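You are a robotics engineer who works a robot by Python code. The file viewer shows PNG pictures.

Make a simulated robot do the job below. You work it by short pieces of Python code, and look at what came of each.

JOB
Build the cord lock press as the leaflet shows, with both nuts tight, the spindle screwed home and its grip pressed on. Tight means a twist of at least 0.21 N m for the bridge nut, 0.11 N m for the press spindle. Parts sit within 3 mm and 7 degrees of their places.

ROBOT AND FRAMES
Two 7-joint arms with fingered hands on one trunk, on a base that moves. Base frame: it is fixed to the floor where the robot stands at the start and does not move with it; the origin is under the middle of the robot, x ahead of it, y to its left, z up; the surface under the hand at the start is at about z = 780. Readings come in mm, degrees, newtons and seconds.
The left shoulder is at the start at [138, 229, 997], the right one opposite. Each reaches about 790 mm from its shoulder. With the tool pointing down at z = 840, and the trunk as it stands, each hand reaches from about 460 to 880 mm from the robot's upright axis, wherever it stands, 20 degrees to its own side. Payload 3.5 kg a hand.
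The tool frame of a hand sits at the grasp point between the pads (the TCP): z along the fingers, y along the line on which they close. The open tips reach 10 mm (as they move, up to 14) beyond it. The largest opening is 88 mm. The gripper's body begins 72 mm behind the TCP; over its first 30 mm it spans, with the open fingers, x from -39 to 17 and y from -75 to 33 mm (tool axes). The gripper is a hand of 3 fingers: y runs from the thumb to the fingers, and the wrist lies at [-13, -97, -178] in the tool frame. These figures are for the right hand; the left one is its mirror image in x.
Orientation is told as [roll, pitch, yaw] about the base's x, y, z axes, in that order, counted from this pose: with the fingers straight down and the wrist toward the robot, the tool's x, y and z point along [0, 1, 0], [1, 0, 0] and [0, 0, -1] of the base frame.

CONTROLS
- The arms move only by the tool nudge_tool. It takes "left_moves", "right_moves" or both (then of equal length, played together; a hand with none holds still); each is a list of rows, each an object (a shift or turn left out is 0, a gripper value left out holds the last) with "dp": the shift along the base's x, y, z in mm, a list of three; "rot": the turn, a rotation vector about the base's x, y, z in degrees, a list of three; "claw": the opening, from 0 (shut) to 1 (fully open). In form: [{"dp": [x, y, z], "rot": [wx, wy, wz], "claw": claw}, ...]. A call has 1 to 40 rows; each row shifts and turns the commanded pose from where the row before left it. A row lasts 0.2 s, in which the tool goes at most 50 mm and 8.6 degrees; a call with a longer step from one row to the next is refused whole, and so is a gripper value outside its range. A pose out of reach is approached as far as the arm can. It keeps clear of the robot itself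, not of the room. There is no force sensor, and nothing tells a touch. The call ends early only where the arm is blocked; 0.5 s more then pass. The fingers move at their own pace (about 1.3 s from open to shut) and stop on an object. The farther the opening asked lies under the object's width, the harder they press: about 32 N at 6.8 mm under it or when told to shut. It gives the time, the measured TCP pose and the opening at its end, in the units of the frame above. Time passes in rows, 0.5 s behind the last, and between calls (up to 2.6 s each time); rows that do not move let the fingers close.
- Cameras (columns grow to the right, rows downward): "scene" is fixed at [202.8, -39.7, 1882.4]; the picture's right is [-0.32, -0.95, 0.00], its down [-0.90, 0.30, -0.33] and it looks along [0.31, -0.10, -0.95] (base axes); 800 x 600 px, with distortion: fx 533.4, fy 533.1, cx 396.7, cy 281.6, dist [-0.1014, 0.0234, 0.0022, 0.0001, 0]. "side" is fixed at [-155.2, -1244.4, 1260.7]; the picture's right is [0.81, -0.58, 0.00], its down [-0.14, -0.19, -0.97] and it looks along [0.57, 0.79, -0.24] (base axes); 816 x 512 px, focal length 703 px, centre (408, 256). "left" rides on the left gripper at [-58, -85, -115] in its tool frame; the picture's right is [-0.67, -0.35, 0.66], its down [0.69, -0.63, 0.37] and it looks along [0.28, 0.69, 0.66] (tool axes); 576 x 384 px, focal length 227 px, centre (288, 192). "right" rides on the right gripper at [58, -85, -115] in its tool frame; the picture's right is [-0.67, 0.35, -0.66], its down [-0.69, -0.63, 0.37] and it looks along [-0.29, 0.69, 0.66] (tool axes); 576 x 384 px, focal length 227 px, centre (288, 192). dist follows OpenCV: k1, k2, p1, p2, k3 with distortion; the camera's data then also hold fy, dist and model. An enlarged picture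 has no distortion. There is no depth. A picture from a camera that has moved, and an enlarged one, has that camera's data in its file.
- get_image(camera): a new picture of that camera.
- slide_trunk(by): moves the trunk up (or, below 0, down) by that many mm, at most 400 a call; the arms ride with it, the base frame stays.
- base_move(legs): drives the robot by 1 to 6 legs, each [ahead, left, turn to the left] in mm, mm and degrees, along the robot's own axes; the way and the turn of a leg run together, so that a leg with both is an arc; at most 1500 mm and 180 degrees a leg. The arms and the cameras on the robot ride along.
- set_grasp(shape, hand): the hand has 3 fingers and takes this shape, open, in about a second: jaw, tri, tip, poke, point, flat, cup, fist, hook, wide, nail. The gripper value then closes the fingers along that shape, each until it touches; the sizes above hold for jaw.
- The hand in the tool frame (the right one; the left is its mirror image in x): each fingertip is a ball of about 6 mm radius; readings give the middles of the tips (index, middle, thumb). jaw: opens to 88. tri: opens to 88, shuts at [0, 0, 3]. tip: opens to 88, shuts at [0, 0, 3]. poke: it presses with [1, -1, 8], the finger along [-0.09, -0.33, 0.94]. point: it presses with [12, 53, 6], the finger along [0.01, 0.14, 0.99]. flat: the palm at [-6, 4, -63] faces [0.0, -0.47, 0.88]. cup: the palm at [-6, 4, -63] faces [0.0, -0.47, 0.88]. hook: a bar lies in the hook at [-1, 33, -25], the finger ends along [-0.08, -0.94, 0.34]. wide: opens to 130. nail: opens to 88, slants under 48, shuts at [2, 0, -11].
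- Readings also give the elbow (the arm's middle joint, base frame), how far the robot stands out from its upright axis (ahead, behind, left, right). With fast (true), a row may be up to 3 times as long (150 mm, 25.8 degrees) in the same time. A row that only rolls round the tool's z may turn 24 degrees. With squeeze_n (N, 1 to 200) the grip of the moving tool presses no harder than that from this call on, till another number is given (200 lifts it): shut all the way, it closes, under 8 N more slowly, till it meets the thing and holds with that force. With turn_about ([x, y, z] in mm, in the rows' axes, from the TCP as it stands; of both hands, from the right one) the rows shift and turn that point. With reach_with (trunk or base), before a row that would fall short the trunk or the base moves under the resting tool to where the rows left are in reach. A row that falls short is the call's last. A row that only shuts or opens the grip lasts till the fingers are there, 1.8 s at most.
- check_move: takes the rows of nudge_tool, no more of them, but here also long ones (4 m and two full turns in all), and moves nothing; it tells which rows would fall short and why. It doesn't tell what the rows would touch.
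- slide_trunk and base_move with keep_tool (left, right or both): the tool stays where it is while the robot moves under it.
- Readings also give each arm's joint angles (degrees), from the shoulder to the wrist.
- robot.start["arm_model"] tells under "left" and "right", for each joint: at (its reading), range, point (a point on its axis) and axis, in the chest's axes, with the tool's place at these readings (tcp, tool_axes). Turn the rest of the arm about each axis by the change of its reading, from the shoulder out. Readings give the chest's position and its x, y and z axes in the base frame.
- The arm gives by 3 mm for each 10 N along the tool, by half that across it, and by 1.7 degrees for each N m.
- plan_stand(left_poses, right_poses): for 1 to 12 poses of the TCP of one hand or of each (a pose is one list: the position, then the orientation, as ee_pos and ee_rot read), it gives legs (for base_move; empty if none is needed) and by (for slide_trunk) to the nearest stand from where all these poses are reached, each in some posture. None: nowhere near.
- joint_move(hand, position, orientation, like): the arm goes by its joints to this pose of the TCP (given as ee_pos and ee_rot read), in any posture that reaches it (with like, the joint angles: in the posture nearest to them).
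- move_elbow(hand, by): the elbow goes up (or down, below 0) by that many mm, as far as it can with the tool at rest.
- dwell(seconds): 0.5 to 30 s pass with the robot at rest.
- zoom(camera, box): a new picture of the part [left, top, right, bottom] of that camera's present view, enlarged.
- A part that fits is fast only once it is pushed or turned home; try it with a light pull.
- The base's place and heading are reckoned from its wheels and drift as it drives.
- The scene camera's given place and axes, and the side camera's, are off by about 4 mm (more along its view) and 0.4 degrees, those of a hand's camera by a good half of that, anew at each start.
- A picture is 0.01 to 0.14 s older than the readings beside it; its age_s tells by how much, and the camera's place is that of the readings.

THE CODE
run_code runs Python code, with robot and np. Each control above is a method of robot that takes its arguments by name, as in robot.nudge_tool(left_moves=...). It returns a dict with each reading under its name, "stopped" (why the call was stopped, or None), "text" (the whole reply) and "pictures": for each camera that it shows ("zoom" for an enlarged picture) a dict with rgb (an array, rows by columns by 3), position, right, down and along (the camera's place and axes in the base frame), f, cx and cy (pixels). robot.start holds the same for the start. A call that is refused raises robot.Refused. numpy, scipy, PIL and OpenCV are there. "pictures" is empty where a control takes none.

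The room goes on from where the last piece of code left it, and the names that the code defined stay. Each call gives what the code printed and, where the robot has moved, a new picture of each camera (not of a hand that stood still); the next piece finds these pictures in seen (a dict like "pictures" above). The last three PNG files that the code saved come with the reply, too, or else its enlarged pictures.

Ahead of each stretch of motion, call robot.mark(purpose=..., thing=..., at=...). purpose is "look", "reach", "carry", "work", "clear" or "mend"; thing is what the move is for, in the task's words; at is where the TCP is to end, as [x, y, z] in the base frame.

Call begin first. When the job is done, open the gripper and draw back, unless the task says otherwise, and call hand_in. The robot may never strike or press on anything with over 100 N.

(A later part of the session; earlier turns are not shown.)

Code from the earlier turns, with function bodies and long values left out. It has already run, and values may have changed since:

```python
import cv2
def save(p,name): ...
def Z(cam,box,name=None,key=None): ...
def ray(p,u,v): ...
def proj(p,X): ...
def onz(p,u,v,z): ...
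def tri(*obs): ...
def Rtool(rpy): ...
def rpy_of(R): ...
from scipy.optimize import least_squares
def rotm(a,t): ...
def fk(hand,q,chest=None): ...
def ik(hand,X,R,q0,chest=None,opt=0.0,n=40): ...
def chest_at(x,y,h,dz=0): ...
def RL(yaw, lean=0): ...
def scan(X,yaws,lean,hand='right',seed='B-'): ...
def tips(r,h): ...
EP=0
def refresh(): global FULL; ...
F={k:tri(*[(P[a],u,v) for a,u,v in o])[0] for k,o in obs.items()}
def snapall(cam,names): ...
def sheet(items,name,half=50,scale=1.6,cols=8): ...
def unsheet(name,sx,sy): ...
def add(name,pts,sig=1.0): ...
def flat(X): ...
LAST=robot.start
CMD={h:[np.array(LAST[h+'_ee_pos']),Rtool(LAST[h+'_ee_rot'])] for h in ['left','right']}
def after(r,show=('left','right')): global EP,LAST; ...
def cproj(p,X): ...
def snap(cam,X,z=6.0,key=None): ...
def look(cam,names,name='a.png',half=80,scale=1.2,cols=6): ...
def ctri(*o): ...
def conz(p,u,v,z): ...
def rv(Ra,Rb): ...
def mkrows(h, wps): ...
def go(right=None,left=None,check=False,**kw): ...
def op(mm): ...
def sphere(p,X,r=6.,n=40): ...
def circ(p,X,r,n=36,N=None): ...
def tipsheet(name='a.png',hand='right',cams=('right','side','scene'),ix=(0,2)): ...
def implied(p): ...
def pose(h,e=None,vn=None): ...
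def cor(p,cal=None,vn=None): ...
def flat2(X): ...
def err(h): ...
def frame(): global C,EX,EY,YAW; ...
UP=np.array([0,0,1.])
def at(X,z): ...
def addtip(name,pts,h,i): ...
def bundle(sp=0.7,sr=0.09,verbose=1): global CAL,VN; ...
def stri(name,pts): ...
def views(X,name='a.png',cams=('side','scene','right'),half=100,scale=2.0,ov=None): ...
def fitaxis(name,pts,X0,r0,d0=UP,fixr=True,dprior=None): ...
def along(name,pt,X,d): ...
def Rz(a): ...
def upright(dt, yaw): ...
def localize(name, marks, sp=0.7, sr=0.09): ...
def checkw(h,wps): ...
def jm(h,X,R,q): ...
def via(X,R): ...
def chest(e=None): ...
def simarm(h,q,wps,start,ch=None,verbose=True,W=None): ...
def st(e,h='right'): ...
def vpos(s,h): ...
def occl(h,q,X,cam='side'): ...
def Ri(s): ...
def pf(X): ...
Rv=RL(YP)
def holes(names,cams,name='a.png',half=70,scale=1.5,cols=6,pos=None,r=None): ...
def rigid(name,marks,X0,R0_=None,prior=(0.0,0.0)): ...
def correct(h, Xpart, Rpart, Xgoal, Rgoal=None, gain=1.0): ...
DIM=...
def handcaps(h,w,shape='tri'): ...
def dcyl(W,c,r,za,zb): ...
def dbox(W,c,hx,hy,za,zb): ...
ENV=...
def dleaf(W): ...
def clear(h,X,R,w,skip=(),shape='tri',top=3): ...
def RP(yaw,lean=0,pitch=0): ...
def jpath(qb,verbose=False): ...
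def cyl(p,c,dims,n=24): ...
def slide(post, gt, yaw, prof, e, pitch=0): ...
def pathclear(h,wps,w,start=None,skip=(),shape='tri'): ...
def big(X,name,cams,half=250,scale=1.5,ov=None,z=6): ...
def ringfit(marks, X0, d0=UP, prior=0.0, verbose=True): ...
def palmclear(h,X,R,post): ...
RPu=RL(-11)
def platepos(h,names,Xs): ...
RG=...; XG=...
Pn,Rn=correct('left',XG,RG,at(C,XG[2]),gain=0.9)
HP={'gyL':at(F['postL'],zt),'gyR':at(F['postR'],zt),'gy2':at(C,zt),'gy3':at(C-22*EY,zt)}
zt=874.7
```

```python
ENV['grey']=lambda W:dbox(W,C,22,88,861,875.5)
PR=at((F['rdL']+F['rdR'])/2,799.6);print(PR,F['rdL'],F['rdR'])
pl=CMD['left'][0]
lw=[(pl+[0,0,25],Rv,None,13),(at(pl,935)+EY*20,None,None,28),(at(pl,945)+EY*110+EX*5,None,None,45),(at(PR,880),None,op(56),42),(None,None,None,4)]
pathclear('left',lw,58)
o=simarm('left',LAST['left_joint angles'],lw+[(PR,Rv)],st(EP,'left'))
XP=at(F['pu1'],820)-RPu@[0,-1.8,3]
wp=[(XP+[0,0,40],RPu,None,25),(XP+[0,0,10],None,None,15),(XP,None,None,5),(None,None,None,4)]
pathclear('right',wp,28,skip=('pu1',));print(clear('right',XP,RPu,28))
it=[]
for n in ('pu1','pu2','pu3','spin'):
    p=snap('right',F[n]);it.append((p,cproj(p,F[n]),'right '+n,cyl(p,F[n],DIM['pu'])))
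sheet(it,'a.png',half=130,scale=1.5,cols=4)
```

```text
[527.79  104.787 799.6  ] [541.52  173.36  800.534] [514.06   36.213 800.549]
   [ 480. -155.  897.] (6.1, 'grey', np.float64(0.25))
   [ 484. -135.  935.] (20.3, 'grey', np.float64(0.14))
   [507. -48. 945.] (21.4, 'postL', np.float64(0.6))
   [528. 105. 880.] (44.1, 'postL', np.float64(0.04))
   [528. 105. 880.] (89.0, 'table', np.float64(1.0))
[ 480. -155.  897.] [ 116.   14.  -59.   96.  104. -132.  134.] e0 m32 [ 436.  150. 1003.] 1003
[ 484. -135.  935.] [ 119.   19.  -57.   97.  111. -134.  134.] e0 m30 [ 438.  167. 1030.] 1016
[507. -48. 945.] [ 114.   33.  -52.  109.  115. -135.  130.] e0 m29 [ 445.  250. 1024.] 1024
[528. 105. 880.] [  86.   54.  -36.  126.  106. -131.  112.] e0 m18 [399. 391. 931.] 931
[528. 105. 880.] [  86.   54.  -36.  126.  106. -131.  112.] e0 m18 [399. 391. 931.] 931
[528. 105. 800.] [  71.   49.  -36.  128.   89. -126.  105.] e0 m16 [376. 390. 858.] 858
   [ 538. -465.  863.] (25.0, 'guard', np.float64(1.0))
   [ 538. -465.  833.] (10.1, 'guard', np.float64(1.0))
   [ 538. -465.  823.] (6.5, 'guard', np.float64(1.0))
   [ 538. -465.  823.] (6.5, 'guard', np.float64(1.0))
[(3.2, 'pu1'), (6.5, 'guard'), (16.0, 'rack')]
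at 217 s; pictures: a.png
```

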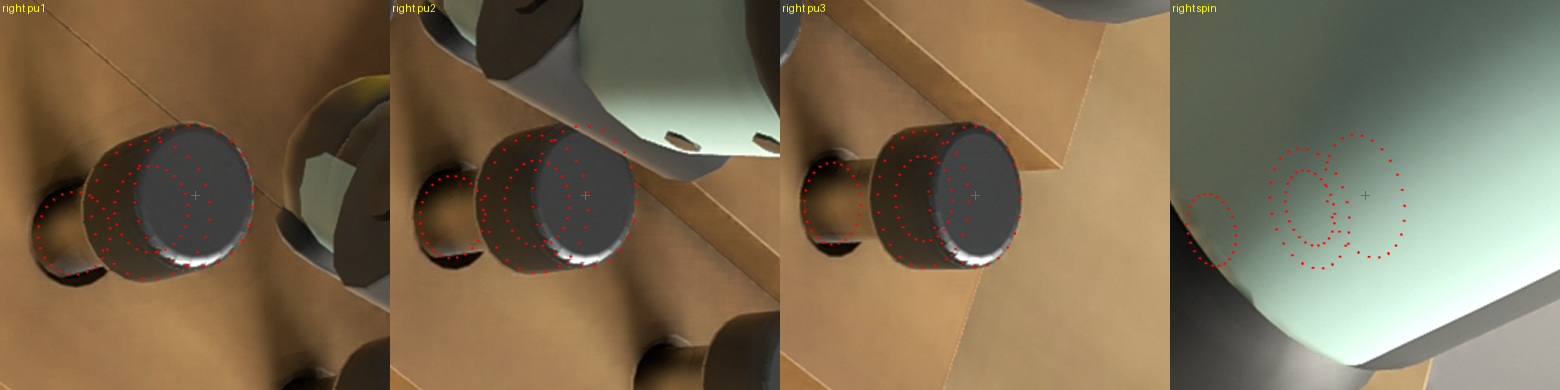

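```python
DIM['pu']=[(0,8),(-12,8),(-12,5),(-29,5)]
robot.mark(purpose='clear',thing='grey plate',at=[float(a) for a in at(PR,880)])
r=go(left=[(None,None,op(58),4)])
robot.mark(purpose='reach',thing='first punch',at=[float(a) for a in XP])
r=go(left=lw,right=wp)
r=go(right=[(None,None,0.0,4)],squeeze_n=6)
print(tips(LAST,'right')-F['pu1'])
views(F['pu1']-[0,0,8],'a.png',('side','scene','right'),half=200,scale=1.3,ov=lambda p:cyl(p,F['pu1'],DIM['pu']))
HP={'gyL':at(F['postL'],874.8),'gyR':at(F['postR'],874.8),'gy1':at(C+22*EY,874.8),'gy2':at(C,874.8),'gy3':at(C-22*EY,874.8)}
holes(['gy1','gy2','gy3'],['scene','side','left'],'b.png',half=60,scale=2.5,cols=6,pos=HP,r=5.3)
```

```text
EP 79 t 218.6 stopped None
left [ 479.4 -154.7  871.9] [  0.1   0.1 -10.8] err [-0.92  0.03 -0.1 ] [-0.21  0.14 -0.33] w 57.9 
   tips [[-6.0, 33.2, 3.3], [8.2, 34.6, 4.1], [0.0, -35.5, 3.3]] q [113.2, 13.7, -60.8, 97.0, 101.1, -131.6, 135.0]
EP 80 t 221.4 stopped None
right [ 537.  -464.5  823.7] [  0.3  -0.3 -10.8] err [-0.96  0.57  0.7 ] [ 0.24 -0.35  0.2 ] w 28.2 
   tips [[7.8, 20.3, 2.3], [-8.0, 19.9, 3.4], [-0.2, -20.9, 2.6]] q [77.3, 116.4, -66.3, 113.9, 93.9, -50.0, 56.4]
left [528.4 105.  882.2] [  0.    0.  -11.2] err [0.61 0.21 2.2 ] [0.   0.   0.06] w 57.5 
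   tips [[-6.9, 33.2, 3.4], [8.1, 33.9, 3.3], [-0.5, -35.0, 3.4]] q [86.0, 54.1, -36.1, 126.5, 106.3, -130.2, 111.8]
EP 81 t 222.8 stopped None
right [ 537.  -464.2  823.9] [  0.2  -0.3 -10.8] err [-0.96  0.87  0.9 ] [ 0.14 -0.33  0.2 ] w 9.8 
   tips [[6.8, 9.4, 3.3], [-6.9, 10.5, 3.6], [-0.3, -12.9, 2.3]] q [77.3, 116.4, -66.3, 113.9, 93.9, -50.0, 56.4]
[[ 11.332   5.448  -5.129]
 [  9.848  -8.214  -5.471]
 [-11.908   2.65   -4.27 ]]
at 223 s; pictures: scene, right, left, side, a.png, b.png
```

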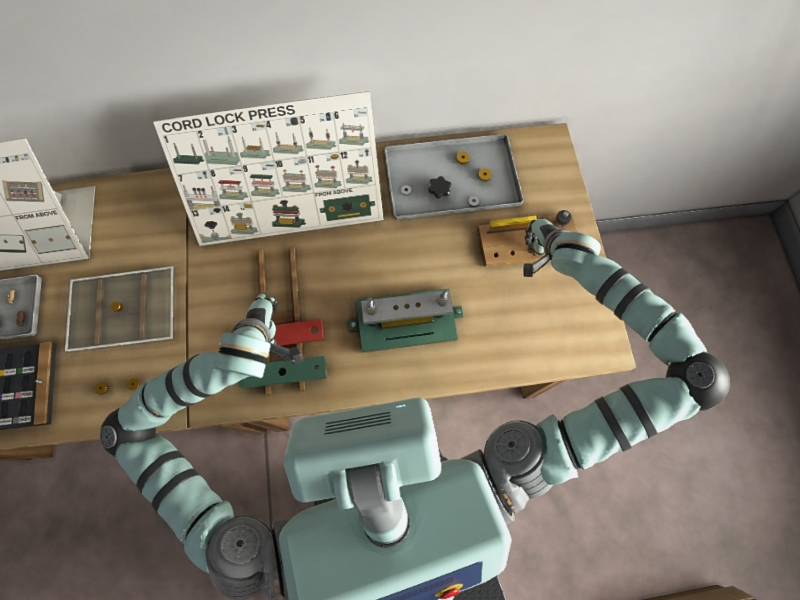

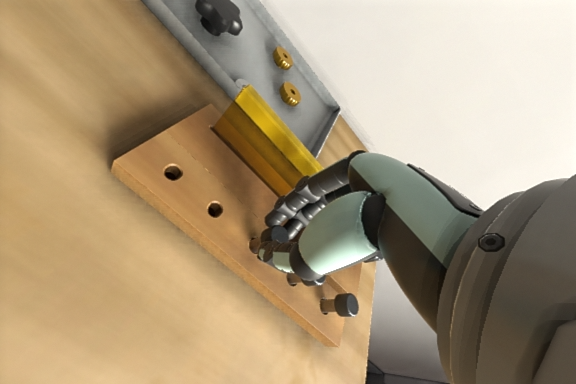

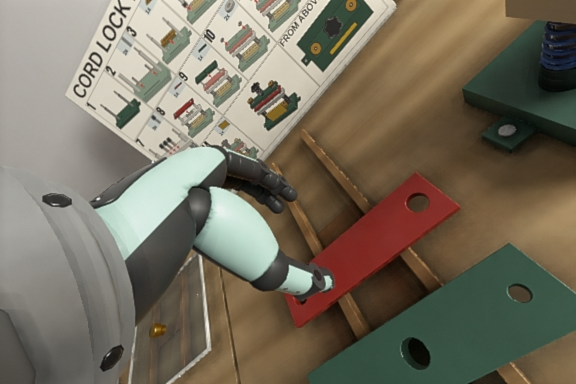

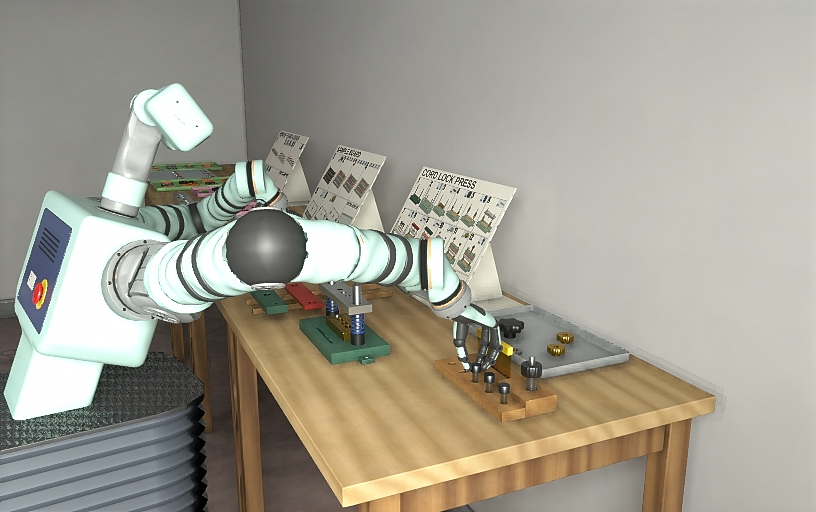

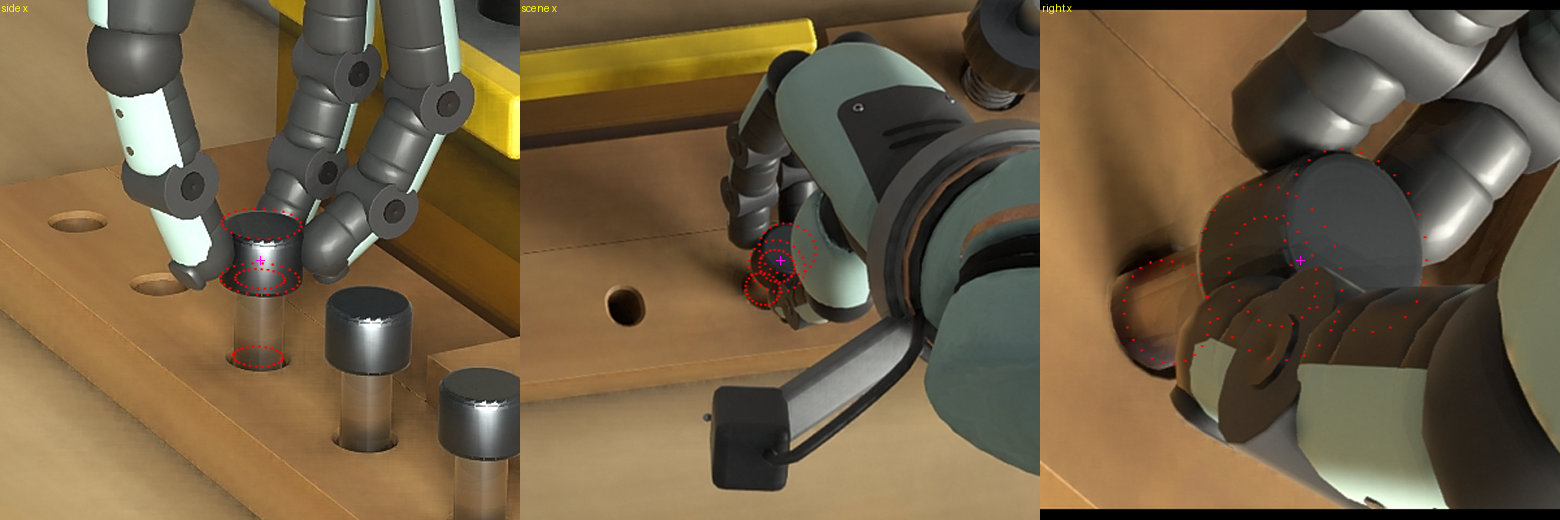

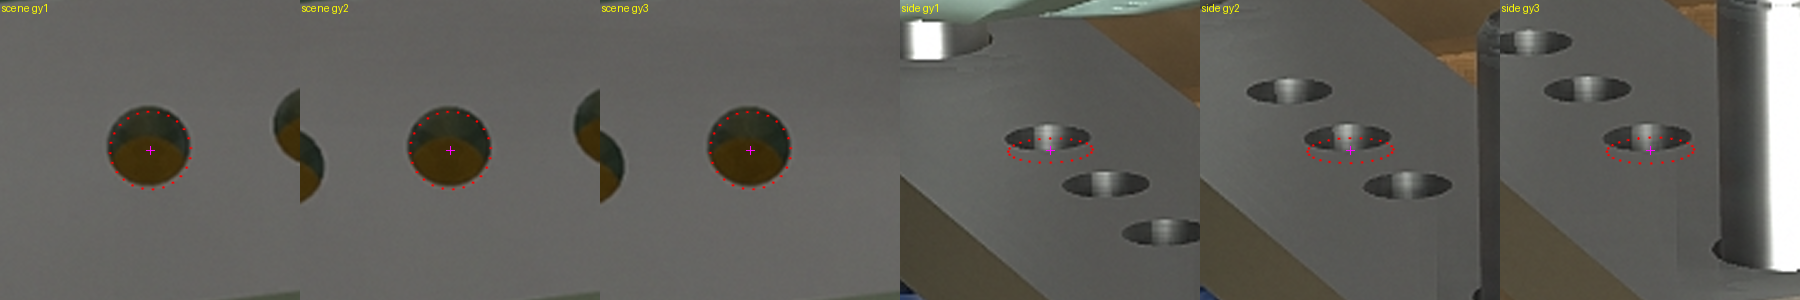

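```python
for n,a,b in (('g1',(148.5,146),(1047.5,138)),('g2',(448.5,146),(1348,138)),('g3',(749,146),(1647.5,138))):
    X,rs_=stri('b.png',[a,b]);F[n]=X;print(n,pf(X),rs_)
ZG=np.mean([F[n][2] for n in ('g1','g2','g3')]);ENV['grey']=lambda W:dbox(W,C,22,88,ZG-14,ZG)
ENV.pop('pu1',None)
gp=RPu.T@(F['pu1']-XP)   # head top in the tool frame
def punchpath(XP,hole,hz=46):
    Hh=at(F[hole],ZG+hz)-RPu@gp
    return [(XP+[0,0,8],None,None,4),(XP+[0,0,32],None,None,12),(XP+[0,25,75],None,None,28),(at(F['postR'],940)+EX*62-EY*25,None,None,45),(at(Hh,938)+EX*30-EY*14,None,None,35),(Hh+[0,0,7],None,None,14),(Hh,None,None,4),(None,None,None,4)]
wp=punchpath(XP,'g1',47);pathclear('right',wp,10)
o=simarm('right',LAST['right_joint angles'],wp[:-1],st(EP,'right'));print(occl('right',o[-1][0],F['g1']))
```

```text
g1 [ -0.   22.3 876.3] [0.19, 0.19]
g2 [  0.    0.3 876.3] [0.16, 0.16]
g3 [ -0.  -21.8 876.3] [0.19, 0.19]
   [ 538. -465.  831.] (11.6, 'guard', np.float64(0.5))
   [ 538. -465.  855.] (16.1, 'guard', np.float64(0.25))
   [ 538. -440.  898.] (30.2, 'guard', np.float64(0.12))
   [ 522. -261.  940.] (38.1, 'postR', np.float64(1.0))
   [ 513. -154.  938.] (22.9, 'postR', np.float64(0.35))
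   [ 486. -134.  927.] (31.0, 'postL', np.float64(1.0))
   [ 486. -134.  920.] (29.0, 'postL', np.float64(1.0))
   [ 486. -134.  920.] (29.0, 'postL', np.float64(1.0))
[ 538. -465.  831.] [ 78. 117. -66. 113.  96. -51.  55.] e0 m30 [ 162. -517. 1077.] 1077
[ 538. -465.  855.] [ 80. 117. -63. 113. 101. -55.  54.] e0 m30 [ 157. -516. 1081.] 1081
[ 538. -440.  898.] [ 84. 117. -57. 114. 106. -67.  59.] e0 m30 [ 160. -516. 1082.] 1082
[ 522. -261.  940.] [ 100.   92.  -49.  128.  114. -109.  107.] e0 m16 [ 276. -493. 1055.] 1055
[ 513. -154.  938.] [ 115.   72.  -61.  128.  120. -124.  133.] e0 m16 [ 360. -425. 1069.] 1055
[ 486. -134.  927.] [ 118.   70.  -64.  133.  123. -125.  142.] e0 m11 [ 367. -412. 1079.] 1074
[ 486. -134.  920.] [ 117.   70.  -64.  133.  121. -125.  142.] e0 m11 [ 368. -413. 1075.] 1075
92.0
at 223 s; pictures: none, as the robot has not moved
```

```python
wp=punchpath(XP,'g1',48)
robot.mark(purpose='carry',thing='first punch',at=[float(a) for a in at(F['g1'],886)])
r=go(right=wp)
DIM['pu']=[(0,8),(-12,8),(-12,5),(-42,5)]
def punchview(hole,hz):
    big(at(F[hole],ZG+hz-28),'a.png',('side','right','scene'),half=170,scale=1.55,ov=lambda p:cyl(p,at(F[hole],ZG+hz),DIM['pu'])+[circ(p,F[hole],5.4)])
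punchview('g1',48)
```

```text
EP 82 t 227.2 stopped None
right [ 485.7 -133.2  922.8] [  0.1   0.2 -10.9] err [-0.59  0.95  1.3 ] [0.14 0.18 0.1 ] w 12.0 
   tips [[7.3, 9.0, 3.3], [-6.9, 10.5, 3.6], [0.9, -13.1, 0.9]] q [121.6, 70.6, -67.9, 133.5, 121.5, -121.6, 141.3]
at 227 s; pictures: scene, right, side, a.png
```

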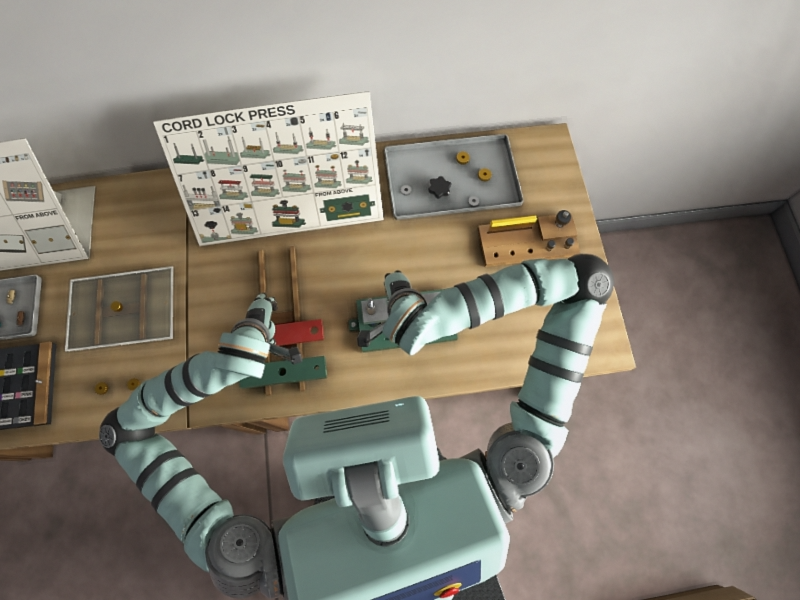

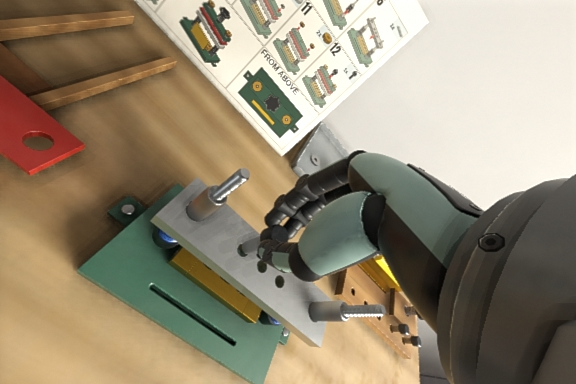

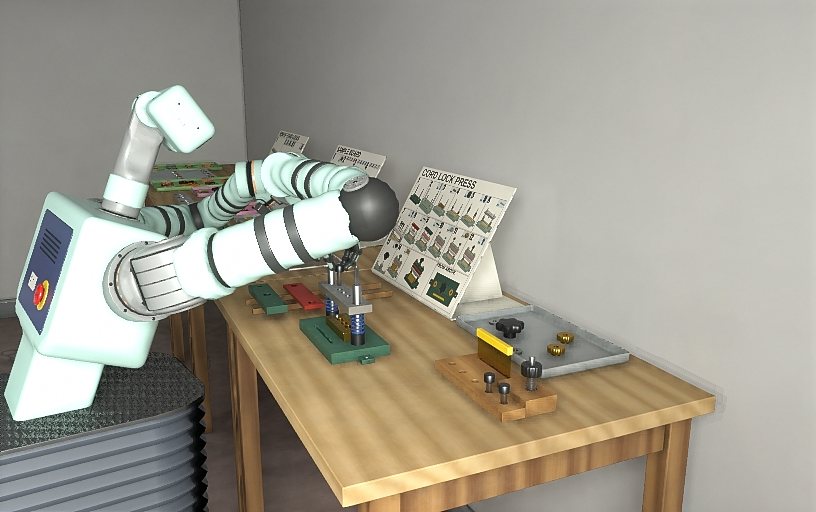

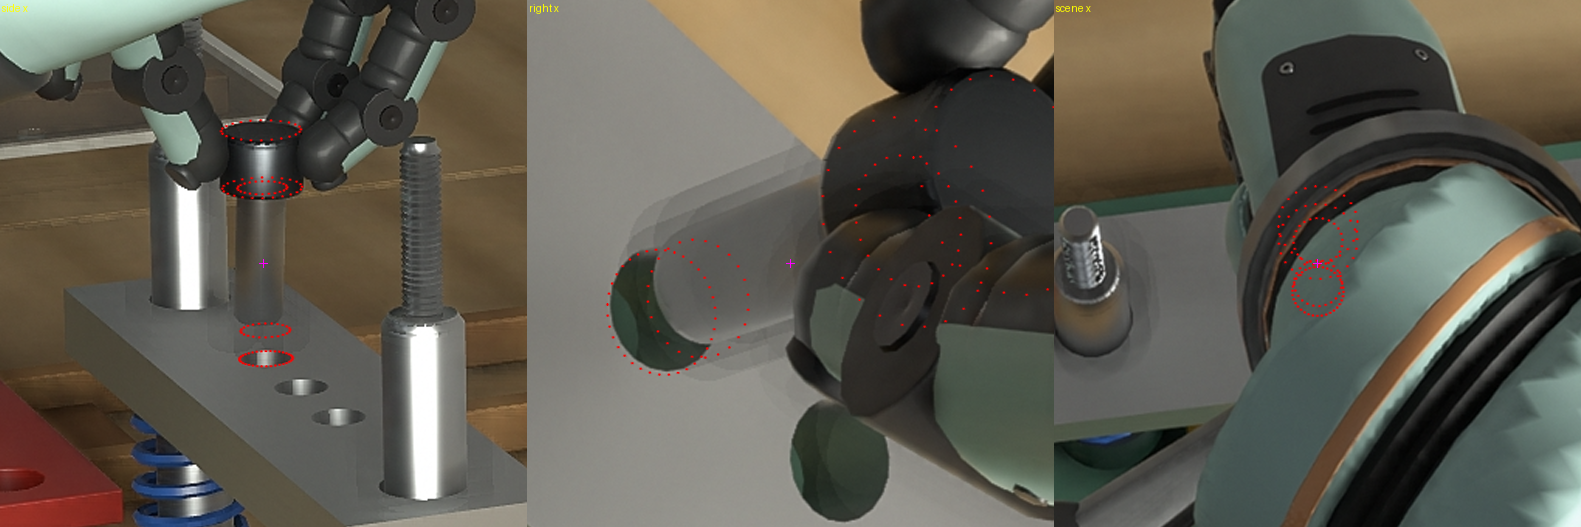

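```python
def punchzoom(hole,ztip,name='a.png'):
    X=at(F[hole],ztip);it=[]
    p=snap('side',X);it.append((p,cproj(p,X+[0,0,12]),'side x',[]))
    sheet(it,name,half=110,scale=4,cols=1)
    p=snap('right',X+[0,0,8]);sheet([(p,cproj(p,X+[0,0,8]),'right x',[])],'b.png',half=190,scale=2.4,cols=1)
punchzoom('g1',884)
```

```text
at 227 s; pictures: a.png, b.png
```

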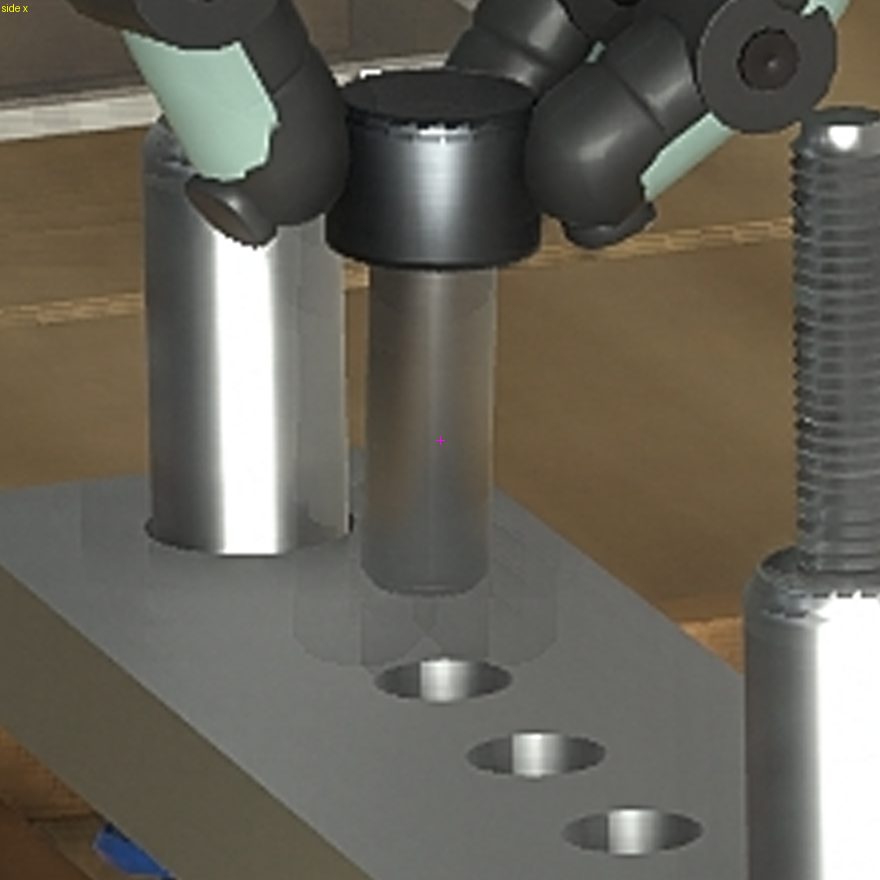

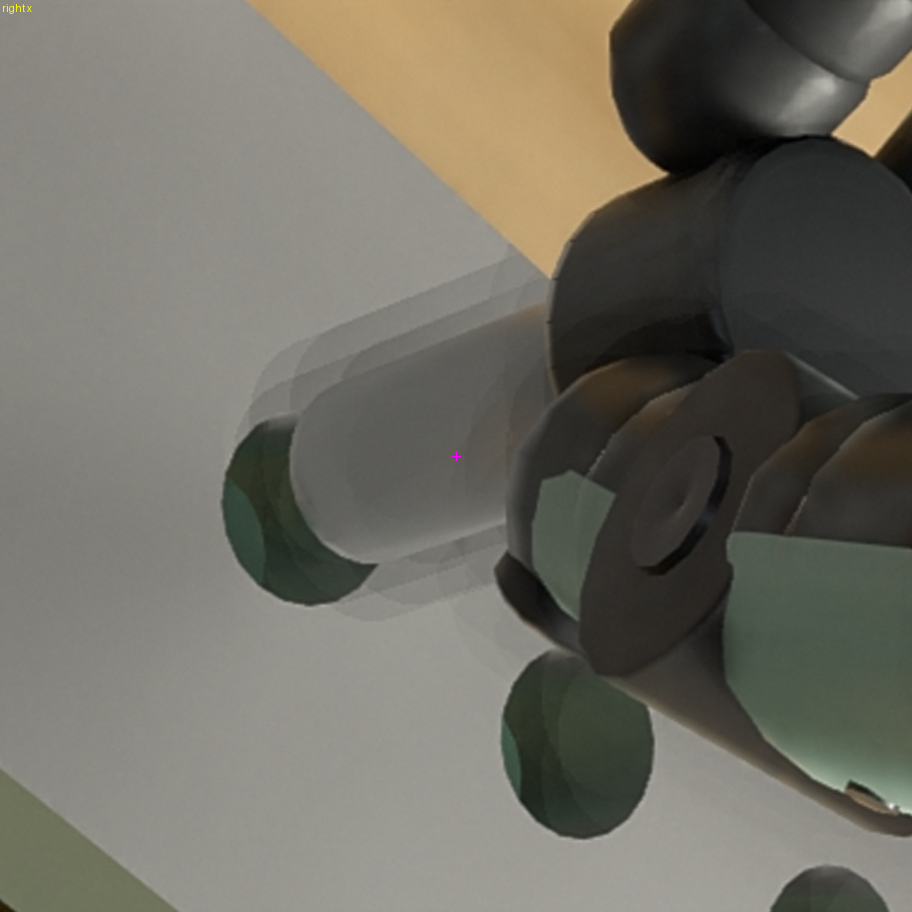

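```python
def fitax(marks,X0,r0,dprior=0.01):
    rays=[ray(cor(p),u,v) for p,u,v,_ in [unsheet(*a) for a in marks]]
    def un(x):
        d=np.array([x[2],x[3],1.]);return X0+[x[0],x[1],0],d/np.linalg.norm(d),x[4]
    def f(x):
        X,d,r=un(x);o=[]
        for O,D in rays:
            n=np.cross(D,d);n/=np.linalg.norm(n);o.append(abs((X-O)@n)-r)
        return np.r_[o,(r-r0)*.3,x[2:4]*dprior,x[:2]*0.001]
    s=least_squares(f,[0,0,0,0,r0]);X,d,r=un(s.x);print('axis off',(X-X0).round(2),'d',d.round(3),'tilt',np.degrees(np.arccos(min(1,d[2]))).round(1),'r',round(r,2),'res',s.fun[:len(rays)].round(2));return X,d
localize('b.png',[(302,511,'g1'),(578,743,'g2')])
print(conz(*unsheet('a.png',443,680)[:3],ZG)-F['g1'])
Xb,d=fitax([('a.png',369,280),('a.png',497,280),('a.png',362,560),('a.png',490,560),('b.png',345,379),('b.png',530,309),('b.png',390,560),('b.png',500,526)],at(F['g1'],884),5)
print(along('a.png',(426,578),Xb,d),along('a.png',(437,98),Xb,d))
```

```text
loc ('right', 82) [-0.09 -0.04 -0.19  0.01 -0.   -0.01] [ 0.7 -0.1 -0.8  0.2]
[-0.118  0.166 -0.027]
axis off [-0.51  1.88  0.  ] d [ 0.023 -0.05   0.998] tilt 3.2 r 4.98 res [ 0.    0.    0.03  0.02 -0.02 -0.   -0.02 -0.01]
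[ 484.022 -131.943  884.321] [ 484.927 -133.911  923.646]
at 227 s; pictures: none, as the robot has not moved
```

```python
def straighten(h,Xtip,d,Xgoal,gain=1.0):
    ax=np.cross(d,UP);dR=cv2.Rodrigues(ax*gain)[0];p,R=CMD[h]
    return Xgoal+dR@(p-Xtip),dR@R
Pn,Rn=straighten('right',Xb,d,at(F['g1'],884));Pn=Pn+[0,0,-0.3]
r=go(right=[(Pn+[0,0,-3],Rn,None,2.5,2),(Pn+[0,0,-5.5],None,None,2.5),(Pn+[0,0,-13],None,None,2),(None,None,None,4)])
punchzoom('g1',872)
```

```text
EP 83 t 229.2 stopped None
right [ 484.9 -133.1  911.6] [ -2.5  -1.7 -10.9] err [-1.04  1.06  3.29] [0.09 0.12 0.06] w 10.5 
   tips [[7.5, 9.6, 4.2], [-8.5, 10.1, 2.7], [0.9, -12.0, 1.2]] q [122.3, 68.8, -71.0, 134.7, 119.9, -123.7, 144.3]
at 229 s; pictures: scene, right, side, a.png, b.png
```

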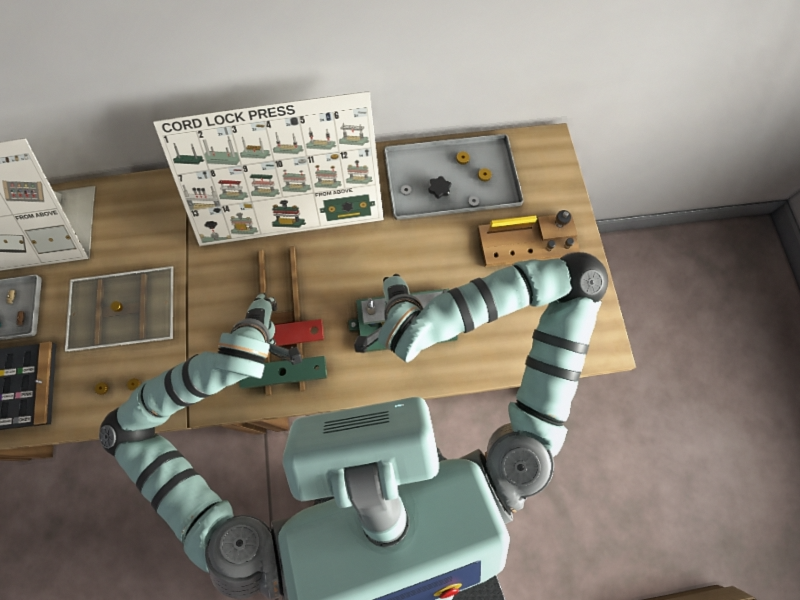

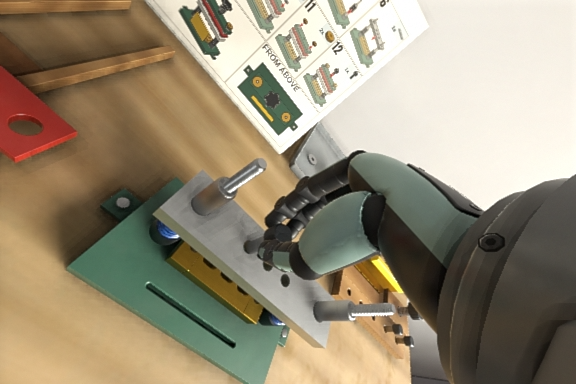

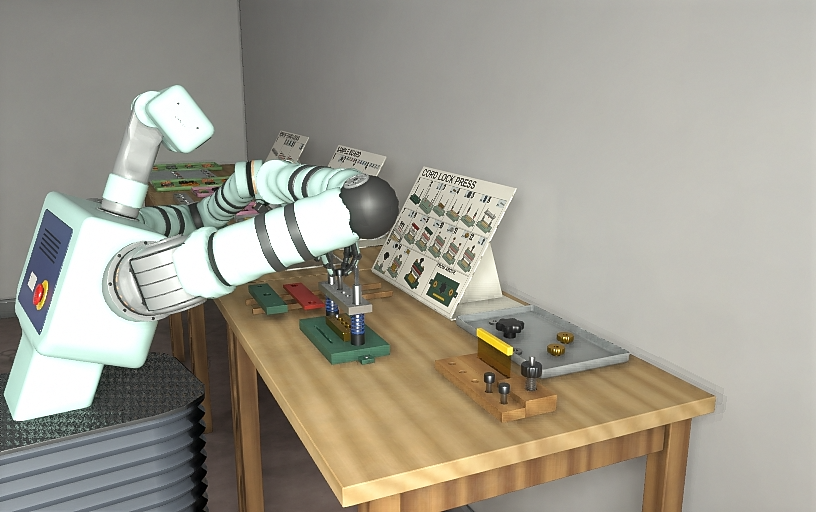

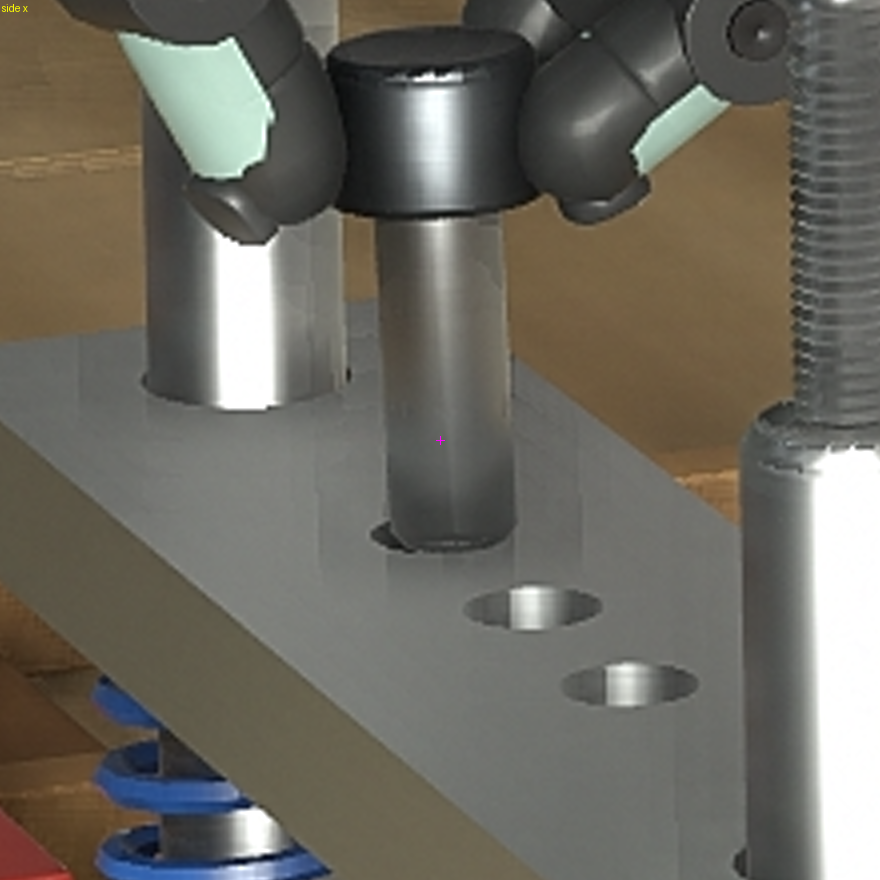

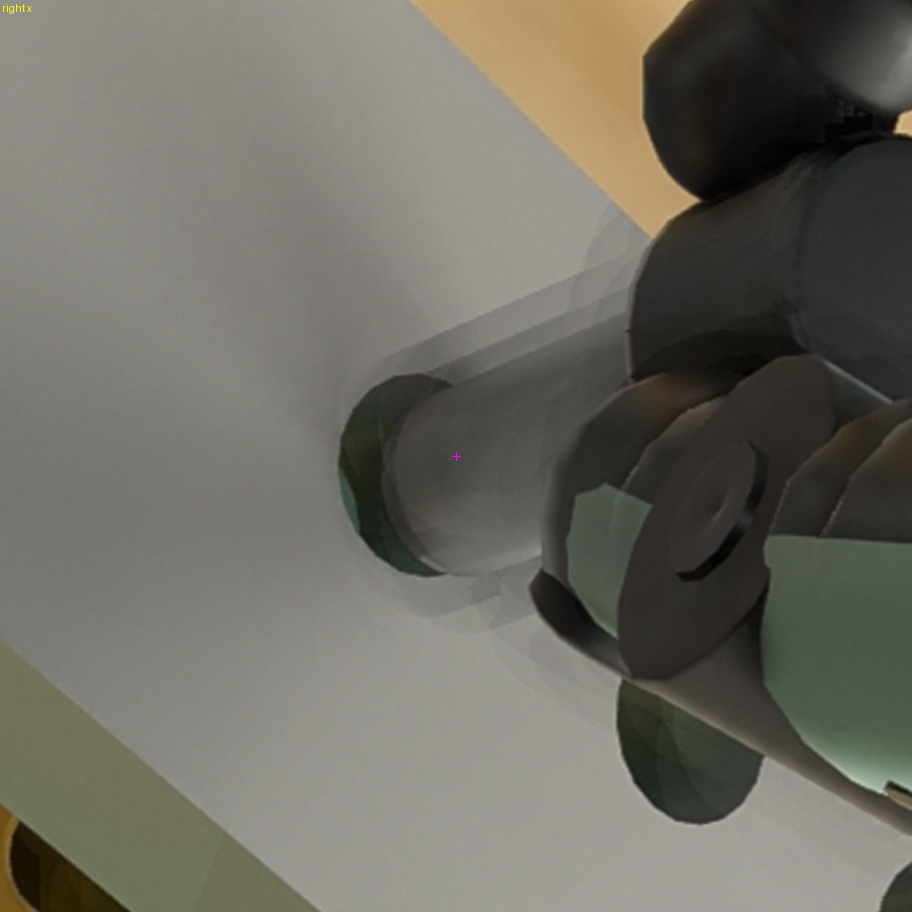

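```python
localize('b.png',[(424,475,'g1')])
Xb,d=fitax([('a.png',376,230),('a.png',502,230),('a.png',389,505),('a.png',516,505),('b.png',455,384),('b.png',620,318),('b.png',485,573),('b.png',538,555)],at(F['g1'],877),5,dprior=0.5)
print(along('a.png',(453,530),Xb,d),along('a.png',(432,52),Xb,d),pf(Xb),CMD['right'][0])
```

```text
loc ('right', 83) [ 0.1   0.45 -0.2   0.   -0.   -0.  ] [-0.1 -0.1]
axis off [ 0.12 -1.62  0.  ] d [-0.009  0.036  0.999] tilt 2.1 r 4.95 res [-0.04 -0.04  0.01  0.02  0.03 -0.    0.02  0.01]
[ 484.642 -135.434  876.956] [ 484.29  -134.044  915.615] [  0.4  20.7 877. ] [ 485.94  -134.158  908.306]
at 229 s; pictures: none, as the robot has not moved
```

```python
robot.mark(purpose='mend',thing='first punch',at=[float(a) for a in at(F['g1'],914)])
Xh=Xb+d*31;p,R=CMD['right'];dR=RPu@R.T
Pn=at(F['g1'],Xh[2])+dR@(p-Xh);Pn[2]=913.5
r=go(right=[(p+[0,0,3.5],None,None,3.5),(Pn,RPu,None,3,2),(None,None,None,4),(None,None,None,4)])
punchzoom('g1',876)
```

```text
EP 84 t 230.5 stopped None
right [ 485.9 -133.2  913.8] [ -0.1   0.  -10.9] err [-0.21  0.47  0.3 ] [-0.1   0.02  0.1 ] w 10.1 
   tips [[7.5, 9.6, 4.2], [-7.7, 11.0, 2.4], [0.6, -11.8, 1.9]] q [120.8, 70.4, -68.7, 134.3, 119.8, -121.0, 141.9]
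at 231 s; pictures: scene, side, a.png, b.png
```

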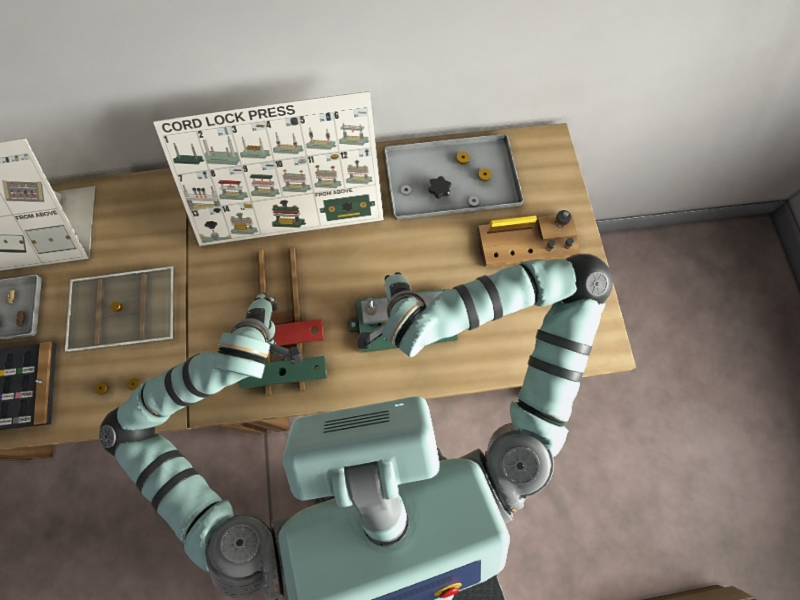

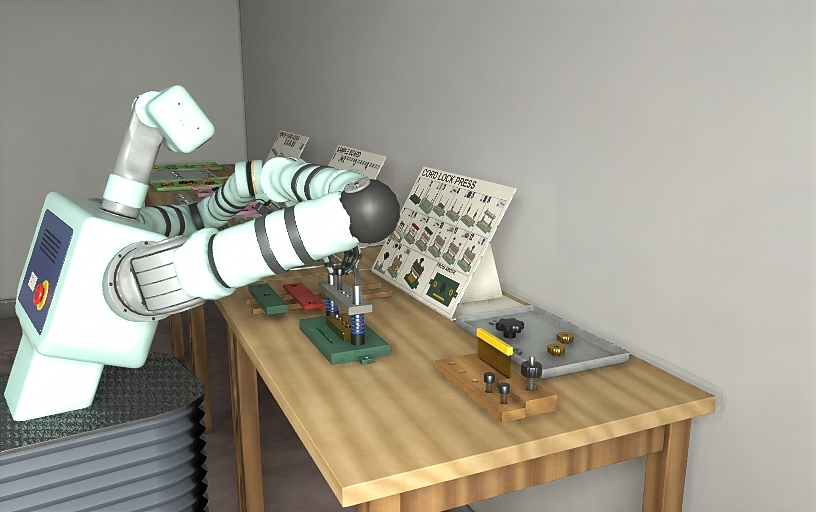

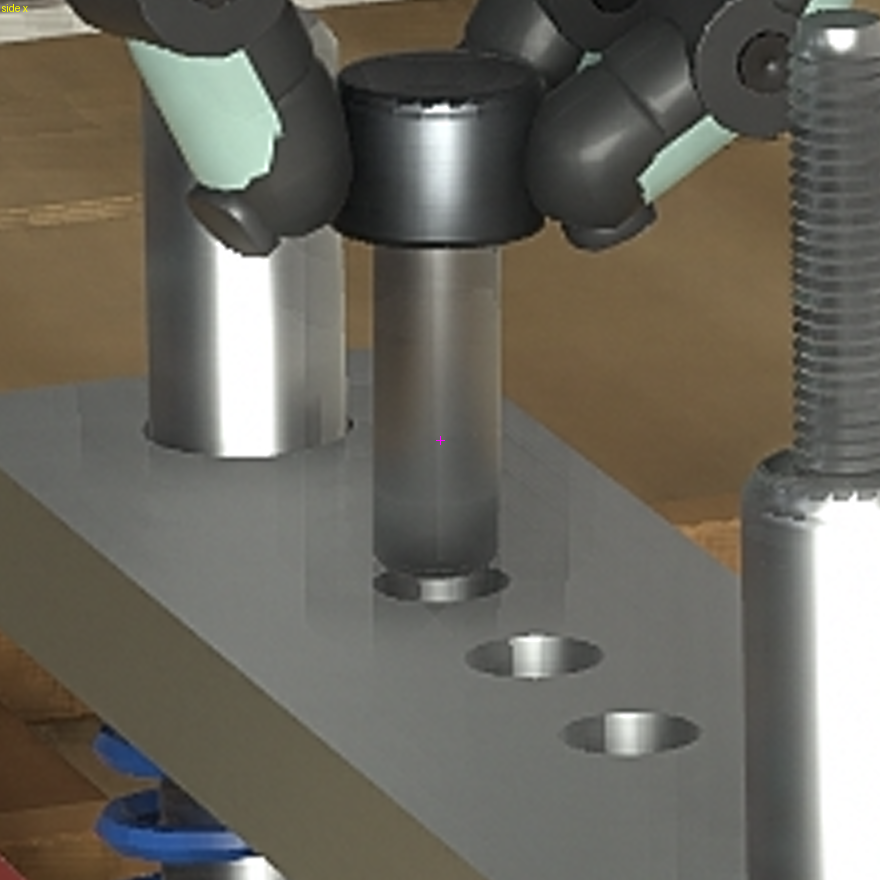

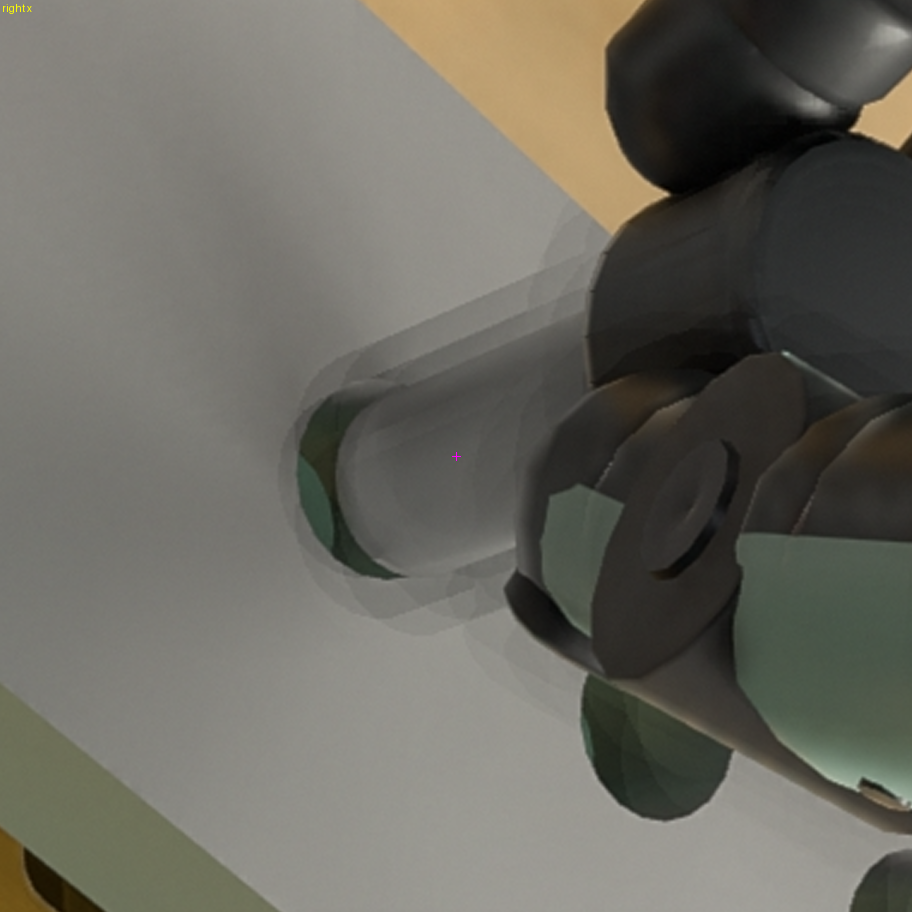

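```python
localize('b.png',[(380,479,'g1')])
Xb,d=fitax([('a.png',374,260),('a.png',501,260),('a.png',373,540),('a.png',500,540),('b.png',400,389),('b.png',580,321),('b.png',440,574),('b.png',512,549)],at(F['g1'],878),5,dprior=0.5)
print(along('a.png',(436,560),Xb,d),along('a.png',(440,76),Xb,d),pf(Xb),CMD['right'][0]);print(conz(*unsheet('a.png',441,582)[:3],ZG)-F['g1'])
```

```text
loc ('right', 84) [-0.3  -0.03 -0.12 -0.    0.   -0.  ] [-0.   0.1]
axis off [-0.77 -0.34  0.  ] d [ 0.013 -0.027  1.   ] tilt 1.7 r 4.95 res [ 0.    0.    0.03  0.02 -0.   -0.03  0.04 -0.08]
[ 483.759 -134.159  878.337] [ 484.273 -135.214  917.916] [ -0.7  21.8 878. ] [ 486.113 -133.665  913.5  ]
[-0.122  0.131 -0.027]
at 231 s; pictures: none, as the robot has not moved
```

```python
robot.mark(purpose='carry',thing='first punch',at=[float(a) for a in at(F['g1'],887)])
p=CMD['right'][0]+[0.6,0.45,0]
r=go(right=[(p+[0,0,-0.3],None,None,2),(p+[0,0,-7],None,None,1.8),(None,None,None,4)])
punchzoom('g1',872)
```

```text
EP 85 t 231.8 stopped None
right [ 484.5 -132.4  907.1] [ -0.1   0.  -10.9] err [-2.21  0.82  0.6 ] [-0.1   0.02  0.1 ] w 10.1 
   tips [[7.5, 9.6, 4.2], [-7.7, 11.0, 2.4], [0.6, -11.8, 1.9]] q [119.9, 70.0, -69.1, 134.6, 118.5, -120.6, 142.1]
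at 232 s; pictures: scene, right, side, a.png, b.png
```

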